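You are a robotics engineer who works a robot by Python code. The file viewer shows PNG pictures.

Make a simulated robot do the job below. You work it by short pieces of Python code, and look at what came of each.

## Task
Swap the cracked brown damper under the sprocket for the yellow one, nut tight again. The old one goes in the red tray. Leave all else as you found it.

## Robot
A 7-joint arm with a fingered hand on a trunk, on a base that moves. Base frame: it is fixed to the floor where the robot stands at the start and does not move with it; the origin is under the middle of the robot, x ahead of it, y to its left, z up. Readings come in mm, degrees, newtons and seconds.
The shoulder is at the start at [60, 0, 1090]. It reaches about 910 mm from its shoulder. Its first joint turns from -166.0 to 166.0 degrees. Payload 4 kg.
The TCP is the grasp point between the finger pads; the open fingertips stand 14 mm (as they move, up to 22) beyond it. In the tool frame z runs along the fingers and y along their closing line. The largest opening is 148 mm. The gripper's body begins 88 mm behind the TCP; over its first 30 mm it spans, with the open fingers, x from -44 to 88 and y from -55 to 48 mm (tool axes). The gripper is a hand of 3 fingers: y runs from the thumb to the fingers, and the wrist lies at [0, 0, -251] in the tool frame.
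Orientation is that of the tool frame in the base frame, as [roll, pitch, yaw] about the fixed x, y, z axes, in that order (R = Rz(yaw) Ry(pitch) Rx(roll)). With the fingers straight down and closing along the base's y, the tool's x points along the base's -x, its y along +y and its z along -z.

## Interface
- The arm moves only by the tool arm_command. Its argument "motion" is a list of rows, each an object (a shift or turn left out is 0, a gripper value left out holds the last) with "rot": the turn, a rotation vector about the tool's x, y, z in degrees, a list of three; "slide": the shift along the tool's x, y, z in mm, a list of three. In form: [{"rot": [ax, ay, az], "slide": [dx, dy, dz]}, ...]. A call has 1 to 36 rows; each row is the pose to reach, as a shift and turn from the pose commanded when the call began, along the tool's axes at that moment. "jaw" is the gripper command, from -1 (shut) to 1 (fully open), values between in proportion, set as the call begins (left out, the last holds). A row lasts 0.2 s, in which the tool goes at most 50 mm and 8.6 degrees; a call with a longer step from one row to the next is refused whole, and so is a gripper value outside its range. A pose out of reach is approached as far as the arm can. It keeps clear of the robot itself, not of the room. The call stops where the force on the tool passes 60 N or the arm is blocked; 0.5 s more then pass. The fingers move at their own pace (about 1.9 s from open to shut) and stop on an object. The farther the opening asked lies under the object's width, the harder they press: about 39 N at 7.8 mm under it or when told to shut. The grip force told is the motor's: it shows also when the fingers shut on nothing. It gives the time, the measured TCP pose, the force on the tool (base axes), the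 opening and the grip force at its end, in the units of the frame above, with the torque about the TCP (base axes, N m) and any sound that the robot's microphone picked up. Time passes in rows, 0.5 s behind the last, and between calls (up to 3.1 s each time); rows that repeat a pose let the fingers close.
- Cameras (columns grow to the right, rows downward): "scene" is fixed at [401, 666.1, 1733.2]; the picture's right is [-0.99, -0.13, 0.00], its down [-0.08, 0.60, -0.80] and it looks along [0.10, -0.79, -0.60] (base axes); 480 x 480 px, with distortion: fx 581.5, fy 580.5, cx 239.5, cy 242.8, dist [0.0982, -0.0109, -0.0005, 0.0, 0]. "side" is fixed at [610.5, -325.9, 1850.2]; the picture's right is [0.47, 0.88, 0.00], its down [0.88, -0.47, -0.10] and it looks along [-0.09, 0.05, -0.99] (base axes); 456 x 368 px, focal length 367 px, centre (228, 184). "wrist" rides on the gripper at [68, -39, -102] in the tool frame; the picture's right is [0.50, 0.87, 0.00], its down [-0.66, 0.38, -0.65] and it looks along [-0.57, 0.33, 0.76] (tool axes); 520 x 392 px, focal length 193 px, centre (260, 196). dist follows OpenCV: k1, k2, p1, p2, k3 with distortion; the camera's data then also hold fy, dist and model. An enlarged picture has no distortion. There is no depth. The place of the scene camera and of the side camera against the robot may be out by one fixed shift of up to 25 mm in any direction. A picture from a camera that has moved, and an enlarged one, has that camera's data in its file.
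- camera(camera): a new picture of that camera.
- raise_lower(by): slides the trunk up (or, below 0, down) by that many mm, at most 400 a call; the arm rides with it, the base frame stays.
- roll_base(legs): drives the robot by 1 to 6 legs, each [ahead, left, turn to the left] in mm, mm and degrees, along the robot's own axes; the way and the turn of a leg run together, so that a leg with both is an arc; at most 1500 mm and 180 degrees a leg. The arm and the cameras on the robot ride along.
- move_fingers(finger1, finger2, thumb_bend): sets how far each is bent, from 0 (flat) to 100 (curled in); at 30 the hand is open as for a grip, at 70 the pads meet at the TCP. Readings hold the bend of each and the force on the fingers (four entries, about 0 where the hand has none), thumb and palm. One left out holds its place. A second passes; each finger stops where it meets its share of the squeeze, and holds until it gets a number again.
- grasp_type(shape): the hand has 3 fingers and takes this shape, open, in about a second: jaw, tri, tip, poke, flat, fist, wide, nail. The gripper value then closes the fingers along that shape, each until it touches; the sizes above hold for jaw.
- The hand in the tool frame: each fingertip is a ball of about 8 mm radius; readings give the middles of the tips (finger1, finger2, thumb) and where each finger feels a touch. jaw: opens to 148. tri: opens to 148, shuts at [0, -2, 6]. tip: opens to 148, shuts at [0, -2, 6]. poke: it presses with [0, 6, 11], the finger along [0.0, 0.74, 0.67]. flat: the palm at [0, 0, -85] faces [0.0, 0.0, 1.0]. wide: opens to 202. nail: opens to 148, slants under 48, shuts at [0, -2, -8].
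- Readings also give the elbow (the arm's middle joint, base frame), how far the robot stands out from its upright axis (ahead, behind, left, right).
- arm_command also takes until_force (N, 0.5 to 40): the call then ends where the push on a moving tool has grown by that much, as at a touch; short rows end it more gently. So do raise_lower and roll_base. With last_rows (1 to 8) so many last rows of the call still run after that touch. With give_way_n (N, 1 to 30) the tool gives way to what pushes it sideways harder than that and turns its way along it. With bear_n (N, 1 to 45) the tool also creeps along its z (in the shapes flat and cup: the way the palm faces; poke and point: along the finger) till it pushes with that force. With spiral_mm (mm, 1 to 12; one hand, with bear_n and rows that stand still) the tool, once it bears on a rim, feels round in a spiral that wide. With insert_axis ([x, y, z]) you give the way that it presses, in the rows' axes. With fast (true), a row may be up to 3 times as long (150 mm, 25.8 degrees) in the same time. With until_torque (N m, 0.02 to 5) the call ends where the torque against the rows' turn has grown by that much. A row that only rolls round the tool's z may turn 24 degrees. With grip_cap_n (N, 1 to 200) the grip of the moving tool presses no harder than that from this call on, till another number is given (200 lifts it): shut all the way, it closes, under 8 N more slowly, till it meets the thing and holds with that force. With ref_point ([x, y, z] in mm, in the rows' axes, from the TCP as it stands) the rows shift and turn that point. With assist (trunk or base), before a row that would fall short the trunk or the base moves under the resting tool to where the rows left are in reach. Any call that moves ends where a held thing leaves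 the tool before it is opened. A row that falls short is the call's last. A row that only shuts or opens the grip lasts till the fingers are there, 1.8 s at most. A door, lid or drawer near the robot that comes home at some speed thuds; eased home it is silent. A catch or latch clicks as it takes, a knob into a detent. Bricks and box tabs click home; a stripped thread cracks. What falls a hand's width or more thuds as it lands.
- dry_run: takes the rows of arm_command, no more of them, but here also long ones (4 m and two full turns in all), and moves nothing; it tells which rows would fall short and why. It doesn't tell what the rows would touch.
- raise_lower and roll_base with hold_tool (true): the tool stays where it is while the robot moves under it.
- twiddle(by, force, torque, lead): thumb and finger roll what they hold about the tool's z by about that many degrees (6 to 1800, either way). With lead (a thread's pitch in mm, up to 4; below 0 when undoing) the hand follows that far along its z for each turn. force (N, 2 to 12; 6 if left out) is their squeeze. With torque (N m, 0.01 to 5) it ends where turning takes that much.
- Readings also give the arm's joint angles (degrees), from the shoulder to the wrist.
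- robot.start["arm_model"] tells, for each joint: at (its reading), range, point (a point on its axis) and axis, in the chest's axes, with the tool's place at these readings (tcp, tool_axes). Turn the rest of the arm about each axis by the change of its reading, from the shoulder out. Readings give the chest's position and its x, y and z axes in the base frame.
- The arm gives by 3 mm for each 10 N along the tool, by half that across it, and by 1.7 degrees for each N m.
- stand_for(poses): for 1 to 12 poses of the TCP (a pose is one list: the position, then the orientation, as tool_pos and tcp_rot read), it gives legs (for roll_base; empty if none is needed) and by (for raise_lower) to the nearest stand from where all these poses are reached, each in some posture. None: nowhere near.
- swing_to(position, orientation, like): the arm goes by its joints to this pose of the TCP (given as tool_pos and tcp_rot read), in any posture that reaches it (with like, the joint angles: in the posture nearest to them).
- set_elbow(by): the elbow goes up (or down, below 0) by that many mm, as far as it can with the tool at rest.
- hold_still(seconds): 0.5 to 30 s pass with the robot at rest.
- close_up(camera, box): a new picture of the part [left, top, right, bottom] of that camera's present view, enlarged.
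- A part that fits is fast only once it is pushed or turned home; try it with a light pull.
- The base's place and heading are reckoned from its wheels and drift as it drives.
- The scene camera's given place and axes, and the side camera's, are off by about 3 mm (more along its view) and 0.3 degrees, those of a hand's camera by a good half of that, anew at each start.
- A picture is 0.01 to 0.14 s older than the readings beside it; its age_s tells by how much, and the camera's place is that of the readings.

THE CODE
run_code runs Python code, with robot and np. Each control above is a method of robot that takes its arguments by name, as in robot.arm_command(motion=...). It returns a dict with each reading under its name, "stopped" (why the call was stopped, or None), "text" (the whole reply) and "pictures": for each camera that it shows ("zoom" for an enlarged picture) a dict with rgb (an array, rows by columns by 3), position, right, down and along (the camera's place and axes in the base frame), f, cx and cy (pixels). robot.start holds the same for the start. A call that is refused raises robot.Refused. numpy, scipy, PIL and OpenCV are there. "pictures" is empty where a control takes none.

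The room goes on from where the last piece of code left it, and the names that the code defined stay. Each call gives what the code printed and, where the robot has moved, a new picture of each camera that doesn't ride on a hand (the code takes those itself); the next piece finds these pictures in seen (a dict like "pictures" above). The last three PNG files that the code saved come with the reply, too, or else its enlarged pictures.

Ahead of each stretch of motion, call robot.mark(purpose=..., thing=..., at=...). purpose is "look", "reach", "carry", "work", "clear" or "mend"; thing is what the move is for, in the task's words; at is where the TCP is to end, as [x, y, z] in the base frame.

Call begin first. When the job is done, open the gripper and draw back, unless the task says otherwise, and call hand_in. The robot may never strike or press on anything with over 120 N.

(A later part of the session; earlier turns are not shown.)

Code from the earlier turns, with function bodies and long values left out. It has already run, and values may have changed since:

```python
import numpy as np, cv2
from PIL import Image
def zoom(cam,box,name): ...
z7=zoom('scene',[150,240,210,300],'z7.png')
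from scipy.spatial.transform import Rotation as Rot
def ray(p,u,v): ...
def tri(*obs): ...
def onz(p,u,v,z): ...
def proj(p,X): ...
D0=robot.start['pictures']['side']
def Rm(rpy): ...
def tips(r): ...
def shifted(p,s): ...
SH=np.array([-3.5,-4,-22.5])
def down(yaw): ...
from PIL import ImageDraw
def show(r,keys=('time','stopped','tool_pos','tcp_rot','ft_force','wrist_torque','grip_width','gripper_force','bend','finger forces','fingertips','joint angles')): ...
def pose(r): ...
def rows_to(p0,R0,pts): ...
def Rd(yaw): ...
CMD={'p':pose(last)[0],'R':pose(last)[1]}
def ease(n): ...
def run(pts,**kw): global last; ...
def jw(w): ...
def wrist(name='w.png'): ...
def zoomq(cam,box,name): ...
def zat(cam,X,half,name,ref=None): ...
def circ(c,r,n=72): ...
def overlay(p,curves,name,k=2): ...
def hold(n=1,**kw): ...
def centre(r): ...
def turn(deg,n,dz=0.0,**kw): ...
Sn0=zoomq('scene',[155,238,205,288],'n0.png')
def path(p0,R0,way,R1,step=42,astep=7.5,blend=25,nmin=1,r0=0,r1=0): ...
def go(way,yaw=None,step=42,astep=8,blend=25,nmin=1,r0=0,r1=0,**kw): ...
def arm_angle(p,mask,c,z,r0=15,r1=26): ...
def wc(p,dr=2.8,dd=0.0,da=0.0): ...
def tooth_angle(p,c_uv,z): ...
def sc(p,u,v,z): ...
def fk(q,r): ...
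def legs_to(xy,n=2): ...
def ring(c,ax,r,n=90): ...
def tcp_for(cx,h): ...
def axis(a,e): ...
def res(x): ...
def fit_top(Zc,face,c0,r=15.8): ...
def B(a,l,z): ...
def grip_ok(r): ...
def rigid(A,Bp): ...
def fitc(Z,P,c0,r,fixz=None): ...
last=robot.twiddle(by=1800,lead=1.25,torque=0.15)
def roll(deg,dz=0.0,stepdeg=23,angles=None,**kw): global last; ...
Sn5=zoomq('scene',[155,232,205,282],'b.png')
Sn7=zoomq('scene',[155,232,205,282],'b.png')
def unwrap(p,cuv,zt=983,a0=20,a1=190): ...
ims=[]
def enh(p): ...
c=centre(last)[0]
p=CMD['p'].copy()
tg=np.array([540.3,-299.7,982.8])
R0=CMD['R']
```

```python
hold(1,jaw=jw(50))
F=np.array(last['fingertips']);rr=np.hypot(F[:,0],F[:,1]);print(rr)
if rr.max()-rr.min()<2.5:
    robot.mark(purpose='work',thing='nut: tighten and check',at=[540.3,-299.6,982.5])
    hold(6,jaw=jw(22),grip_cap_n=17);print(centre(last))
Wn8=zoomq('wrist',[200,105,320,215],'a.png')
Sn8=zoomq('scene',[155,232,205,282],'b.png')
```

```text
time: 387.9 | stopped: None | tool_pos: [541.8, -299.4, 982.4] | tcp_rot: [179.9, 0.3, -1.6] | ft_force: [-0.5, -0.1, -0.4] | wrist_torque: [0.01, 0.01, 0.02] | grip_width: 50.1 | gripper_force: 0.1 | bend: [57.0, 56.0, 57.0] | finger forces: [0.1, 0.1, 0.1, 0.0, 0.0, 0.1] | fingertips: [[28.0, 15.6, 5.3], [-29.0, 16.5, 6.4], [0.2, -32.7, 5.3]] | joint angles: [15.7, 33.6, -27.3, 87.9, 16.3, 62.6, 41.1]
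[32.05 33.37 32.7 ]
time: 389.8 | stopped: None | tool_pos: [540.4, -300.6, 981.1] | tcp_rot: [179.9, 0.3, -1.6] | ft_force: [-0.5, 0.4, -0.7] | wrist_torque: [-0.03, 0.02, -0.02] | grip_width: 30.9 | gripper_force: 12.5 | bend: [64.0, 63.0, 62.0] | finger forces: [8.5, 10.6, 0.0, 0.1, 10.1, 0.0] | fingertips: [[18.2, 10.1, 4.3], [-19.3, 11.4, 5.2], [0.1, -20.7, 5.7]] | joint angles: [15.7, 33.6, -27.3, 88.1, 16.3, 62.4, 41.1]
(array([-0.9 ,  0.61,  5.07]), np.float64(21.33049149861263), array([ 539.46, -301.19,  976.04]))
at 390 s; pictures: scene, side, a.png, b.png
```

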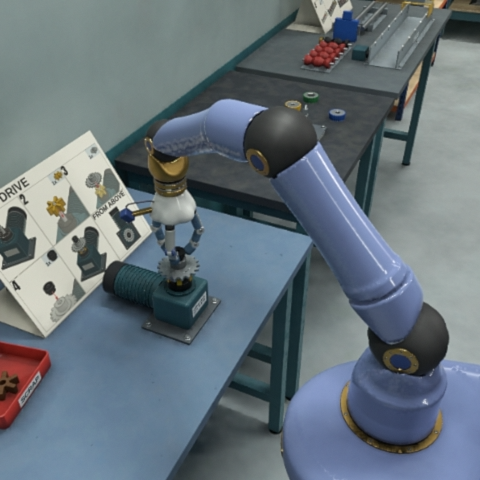

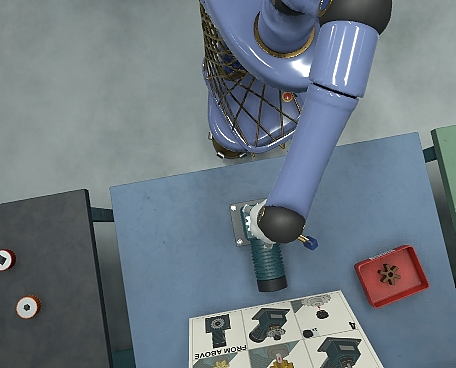

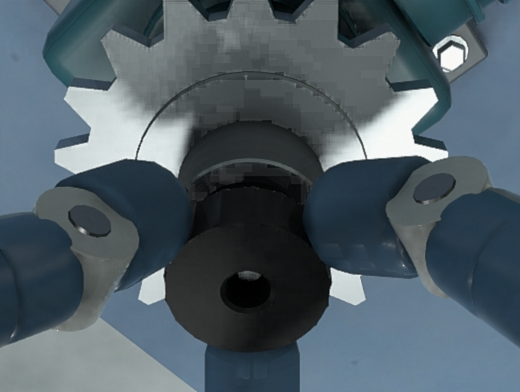

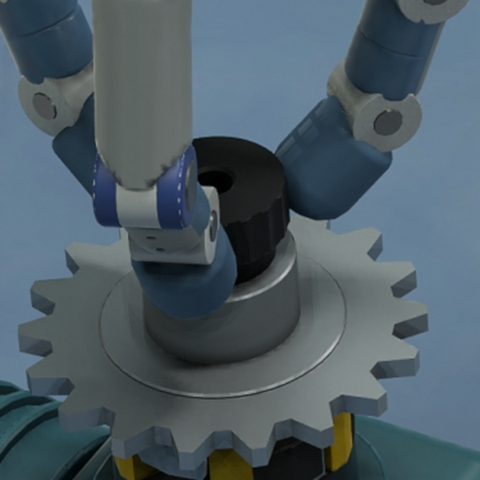

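```python
roll(14,angles=list(np.arange(2,15,1.5)),until_torque=0.4)
print(last['text']);print(centre(last))
Wn9=zoomq('wrist',[200,105,320,215],'b.png')
Sn9=zoomq('scene',[155,232,205,282],'c.png')
def facets(L):
    ims=[]
    for name,p,c in L:
        u=unwrap(p,c);u=np.clip((u-5)/45,0,1)*255
        im=Image.fromarray(u.astype(np.uint8)).convert('RGB');d=ImageDraw.Draw(im);d.text((2,2),name,fill='red')
        for a in range(20,190,10): d.line([((a-20)*5,74),((a-20)*5,80)],fill='yellow')
        ims.append(np.array(im))
    Image.fromarray(np.vstack(ims)).resize((1275,120*len(L))).save('a.png')
facets([('orig',z7,(215.5,85.5)),('after',Sn7,(211.5,181)),('regrip',Sn8,(211.5,181)),('now',Sn9,(211.5,181))])
```

```text
time: 392.7 | stopped: None | tool_pos: [540.3, -298.8, 981.0] | tcp_rot: [180.0, -0.2, -14.9] | ft_force: [-0.9, -0.4, 0.1] | wrist_torque: [-0.04, 0.01, 0.31] | grip_width: 31.3 | gripper_force: 16.9 | bend: [64.0, 64.0, 62.0] | finger forces: [13.2, 13.8, 0.0, 0.0, 14.5, 0.0] | fingertips: [[19.0, 8.7, 4.5], [-17.3, 11.8, 5.1], [0.1, -20.7, 5.7]] | joint angles: [13.9, 33.8, -30.1, 88.7, 18.4, 62.3, 52.8]
time: 392.7
tool_pos: [540.3, -298.8, 981.0]
tcp_rot: [180.0, -0.2, -14.9]
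ft_force: [-0.9, -0.4, 0.1]
wrist_torque: [-0.04, 0.01, 0.31]
grip_width: 31.3
gripper_force: 16.9
shape: tip
bend: [64.0, 64.0, 62.0]
finger forces: [13.2, 13.8, 0.0, 0.0, 14.5, 0.0]
fingertips: [[19.0, 8.7, 4.5], [-17.3, 11.8, 5.1], [0.1, -20.7, 5.7]]
touch: [[15.3, 5.4, 4.6], [-13.6, 8.8, 4.0], [0.3, -16.4, 4.6]]
joint angles: [13.9, 33.8, -30.1, 88.7, 18.4, 62.3, 52.8]
elbow: [345.0, -67.5, 1348.8]
joints allow a turn about the tool's z of: [140.0, -280.0]
trunk travel left (down, up): [-524.0, 66.0]
robot x, y, heading: [84.9, 17.8, -3.7]
stands out: [575.0, 341.0, 320.0, 342.0]
chest position: [86.7, 18.8, 1089.4]
chest axes: [[0.9978, -0.0663, -0.0001], [0.0663, 0.9978, 0.0001], [0.0001, -0.0001, 1.0]]
(array([-0.01,  0.15,  5.1 ]), np.float64(20.84778670252878), array([ 540.27, -298.94,  975.9 ]))
at 393 s; pictures: scene, side, b.png, c.png, a.png
```

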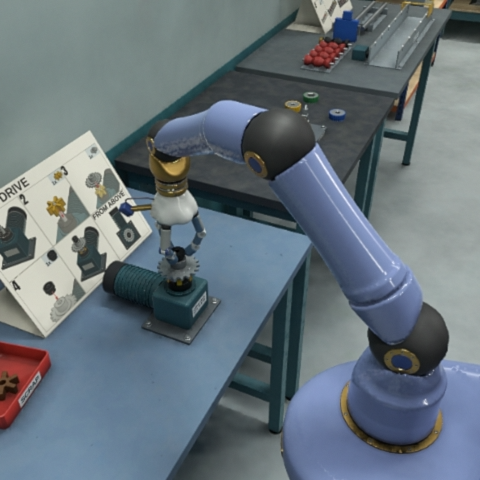

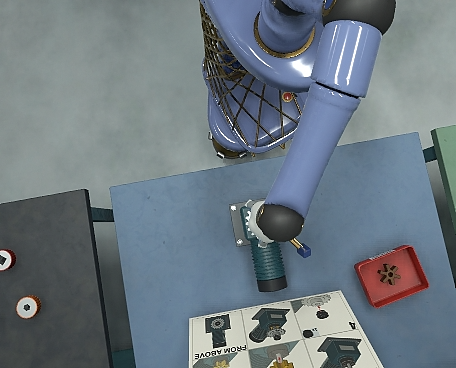

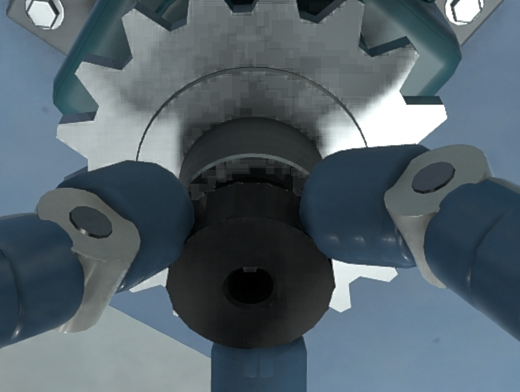

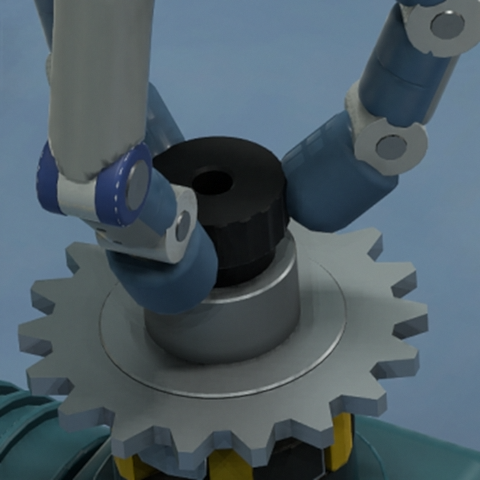

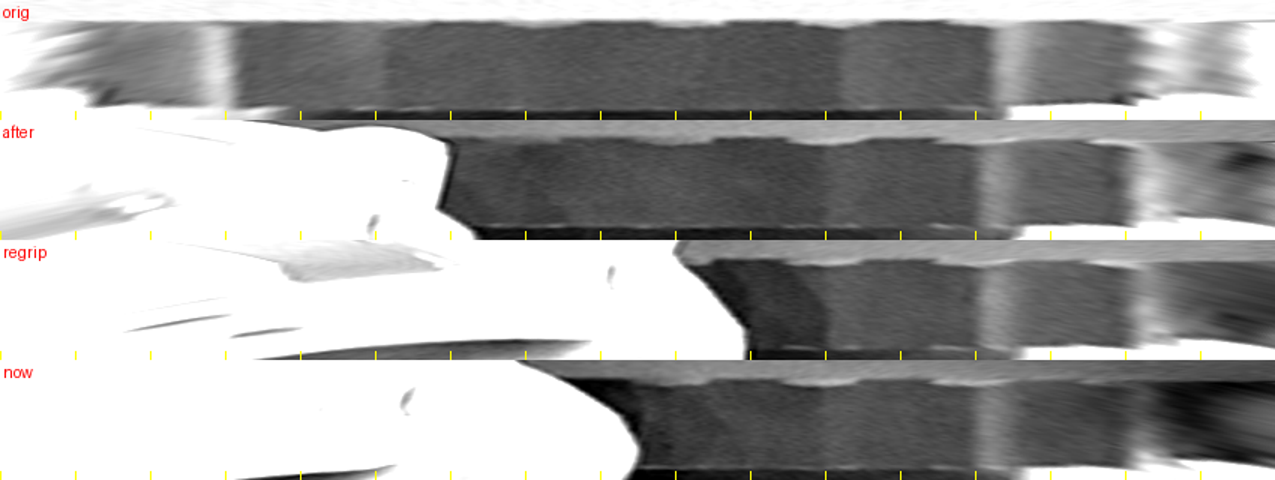

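```python
robot.mark(purpose='clear',thing='nut',at=[440,-200,1100])
hold(1,jaw=jw(56))
p=CMD['p']
go([[p[0],p[1],1090],[440,-200,1105]],step=42,blend=[50],jaw=1)
Sf=zoomq('scene',[150,240,210,300],'a.png')
Df=zoomq('side',[215,185,445,370-2],'b.png')
S_end=robot.camera(camera='scene')['pictures']['scene'];D_end=robot.camera(camera='side')['pictures']['side']
Image.fromarray(np.hstack([z7['rgb'],Sf['rgb']])).save('a.png')
Image.fromarray(np.hstack([D0['rgb'],D_end['rgb']])).save('c.png')
```

```text
time: 394.3 | stopped: None | tool_pos: [540.9, -300.4, 981.8] | tcp_rot: [-180.0, -0.2, -15.4] | ft_force: [0.2, -0.6, -0.4] | wrist_torque: [0.03, -0.01, 0.02] | grip_width: 56.1 | gripper_force: 0.1 | bend: [55.0, 55.0, 55.0] | finger forces: [0.0, 0.1, 0.0, 0.1, 0.0, 0.0] | fingertips: [[30.8, 17.7, 5.7], [-30.8, 18.0, 6.7], [-0.1, -36.1, 5.4]] | joint angles: [13.8, 33.8, -30.2, 88.5, 18.4, 62.5, 53.3]
time: 396.4 | stopped: None | tool_pos: [440.2, -200.5, 1103.8] | tcp_rot: [179.9, -0.2, -15.4] | ft_force: [0.1, 0.9, -0.4] | wrist_torque: [0.02, 0.01, 0.01] | grip_width: 147.7 | gripper_force: 0.1 | bend: [30.0, 30.0, 30.0] | finger forces: [0.0, 0.0, 0.0, 0.0, 0.1, 0.0] | fingertips: [[70.9, 41.0, 6.0], [-70.7, 40.9, 5.5], [0.0, -81.4, 6.1]] | joint angles: [0.4, 1.8, -32.7, 107.3, 1.0, 70.9, 68.2]
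at 396 s; pictures: scene, side, b.png, a.png, c.png
```

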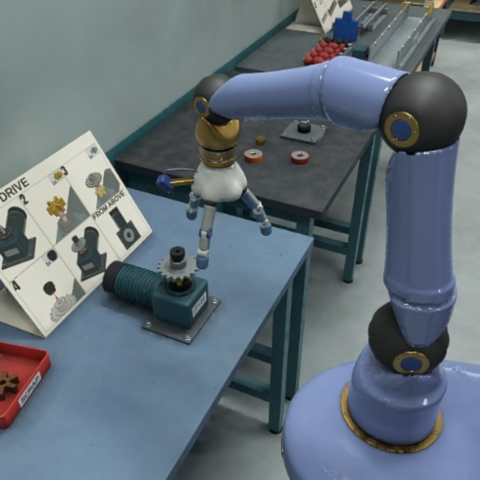

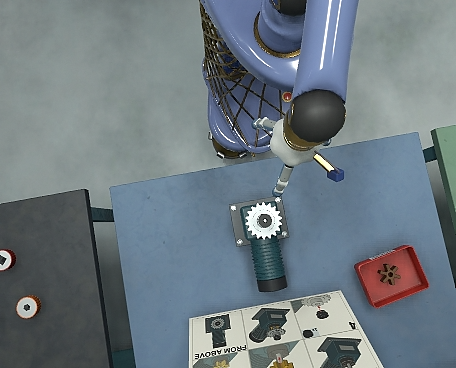

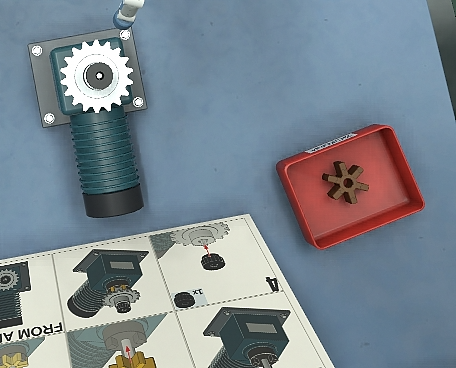

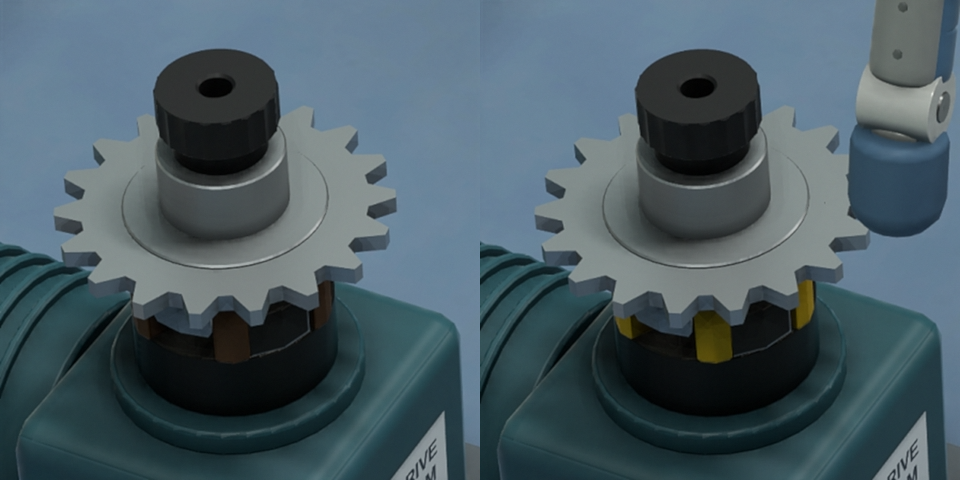

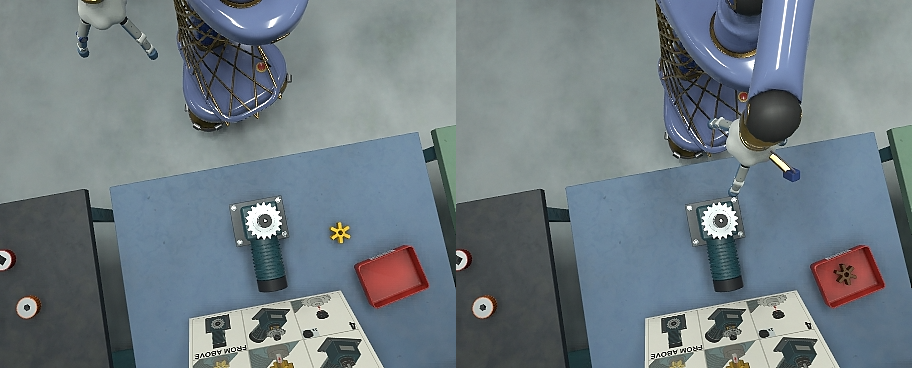

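Request:
hand_in()

```text
Handed in.
```

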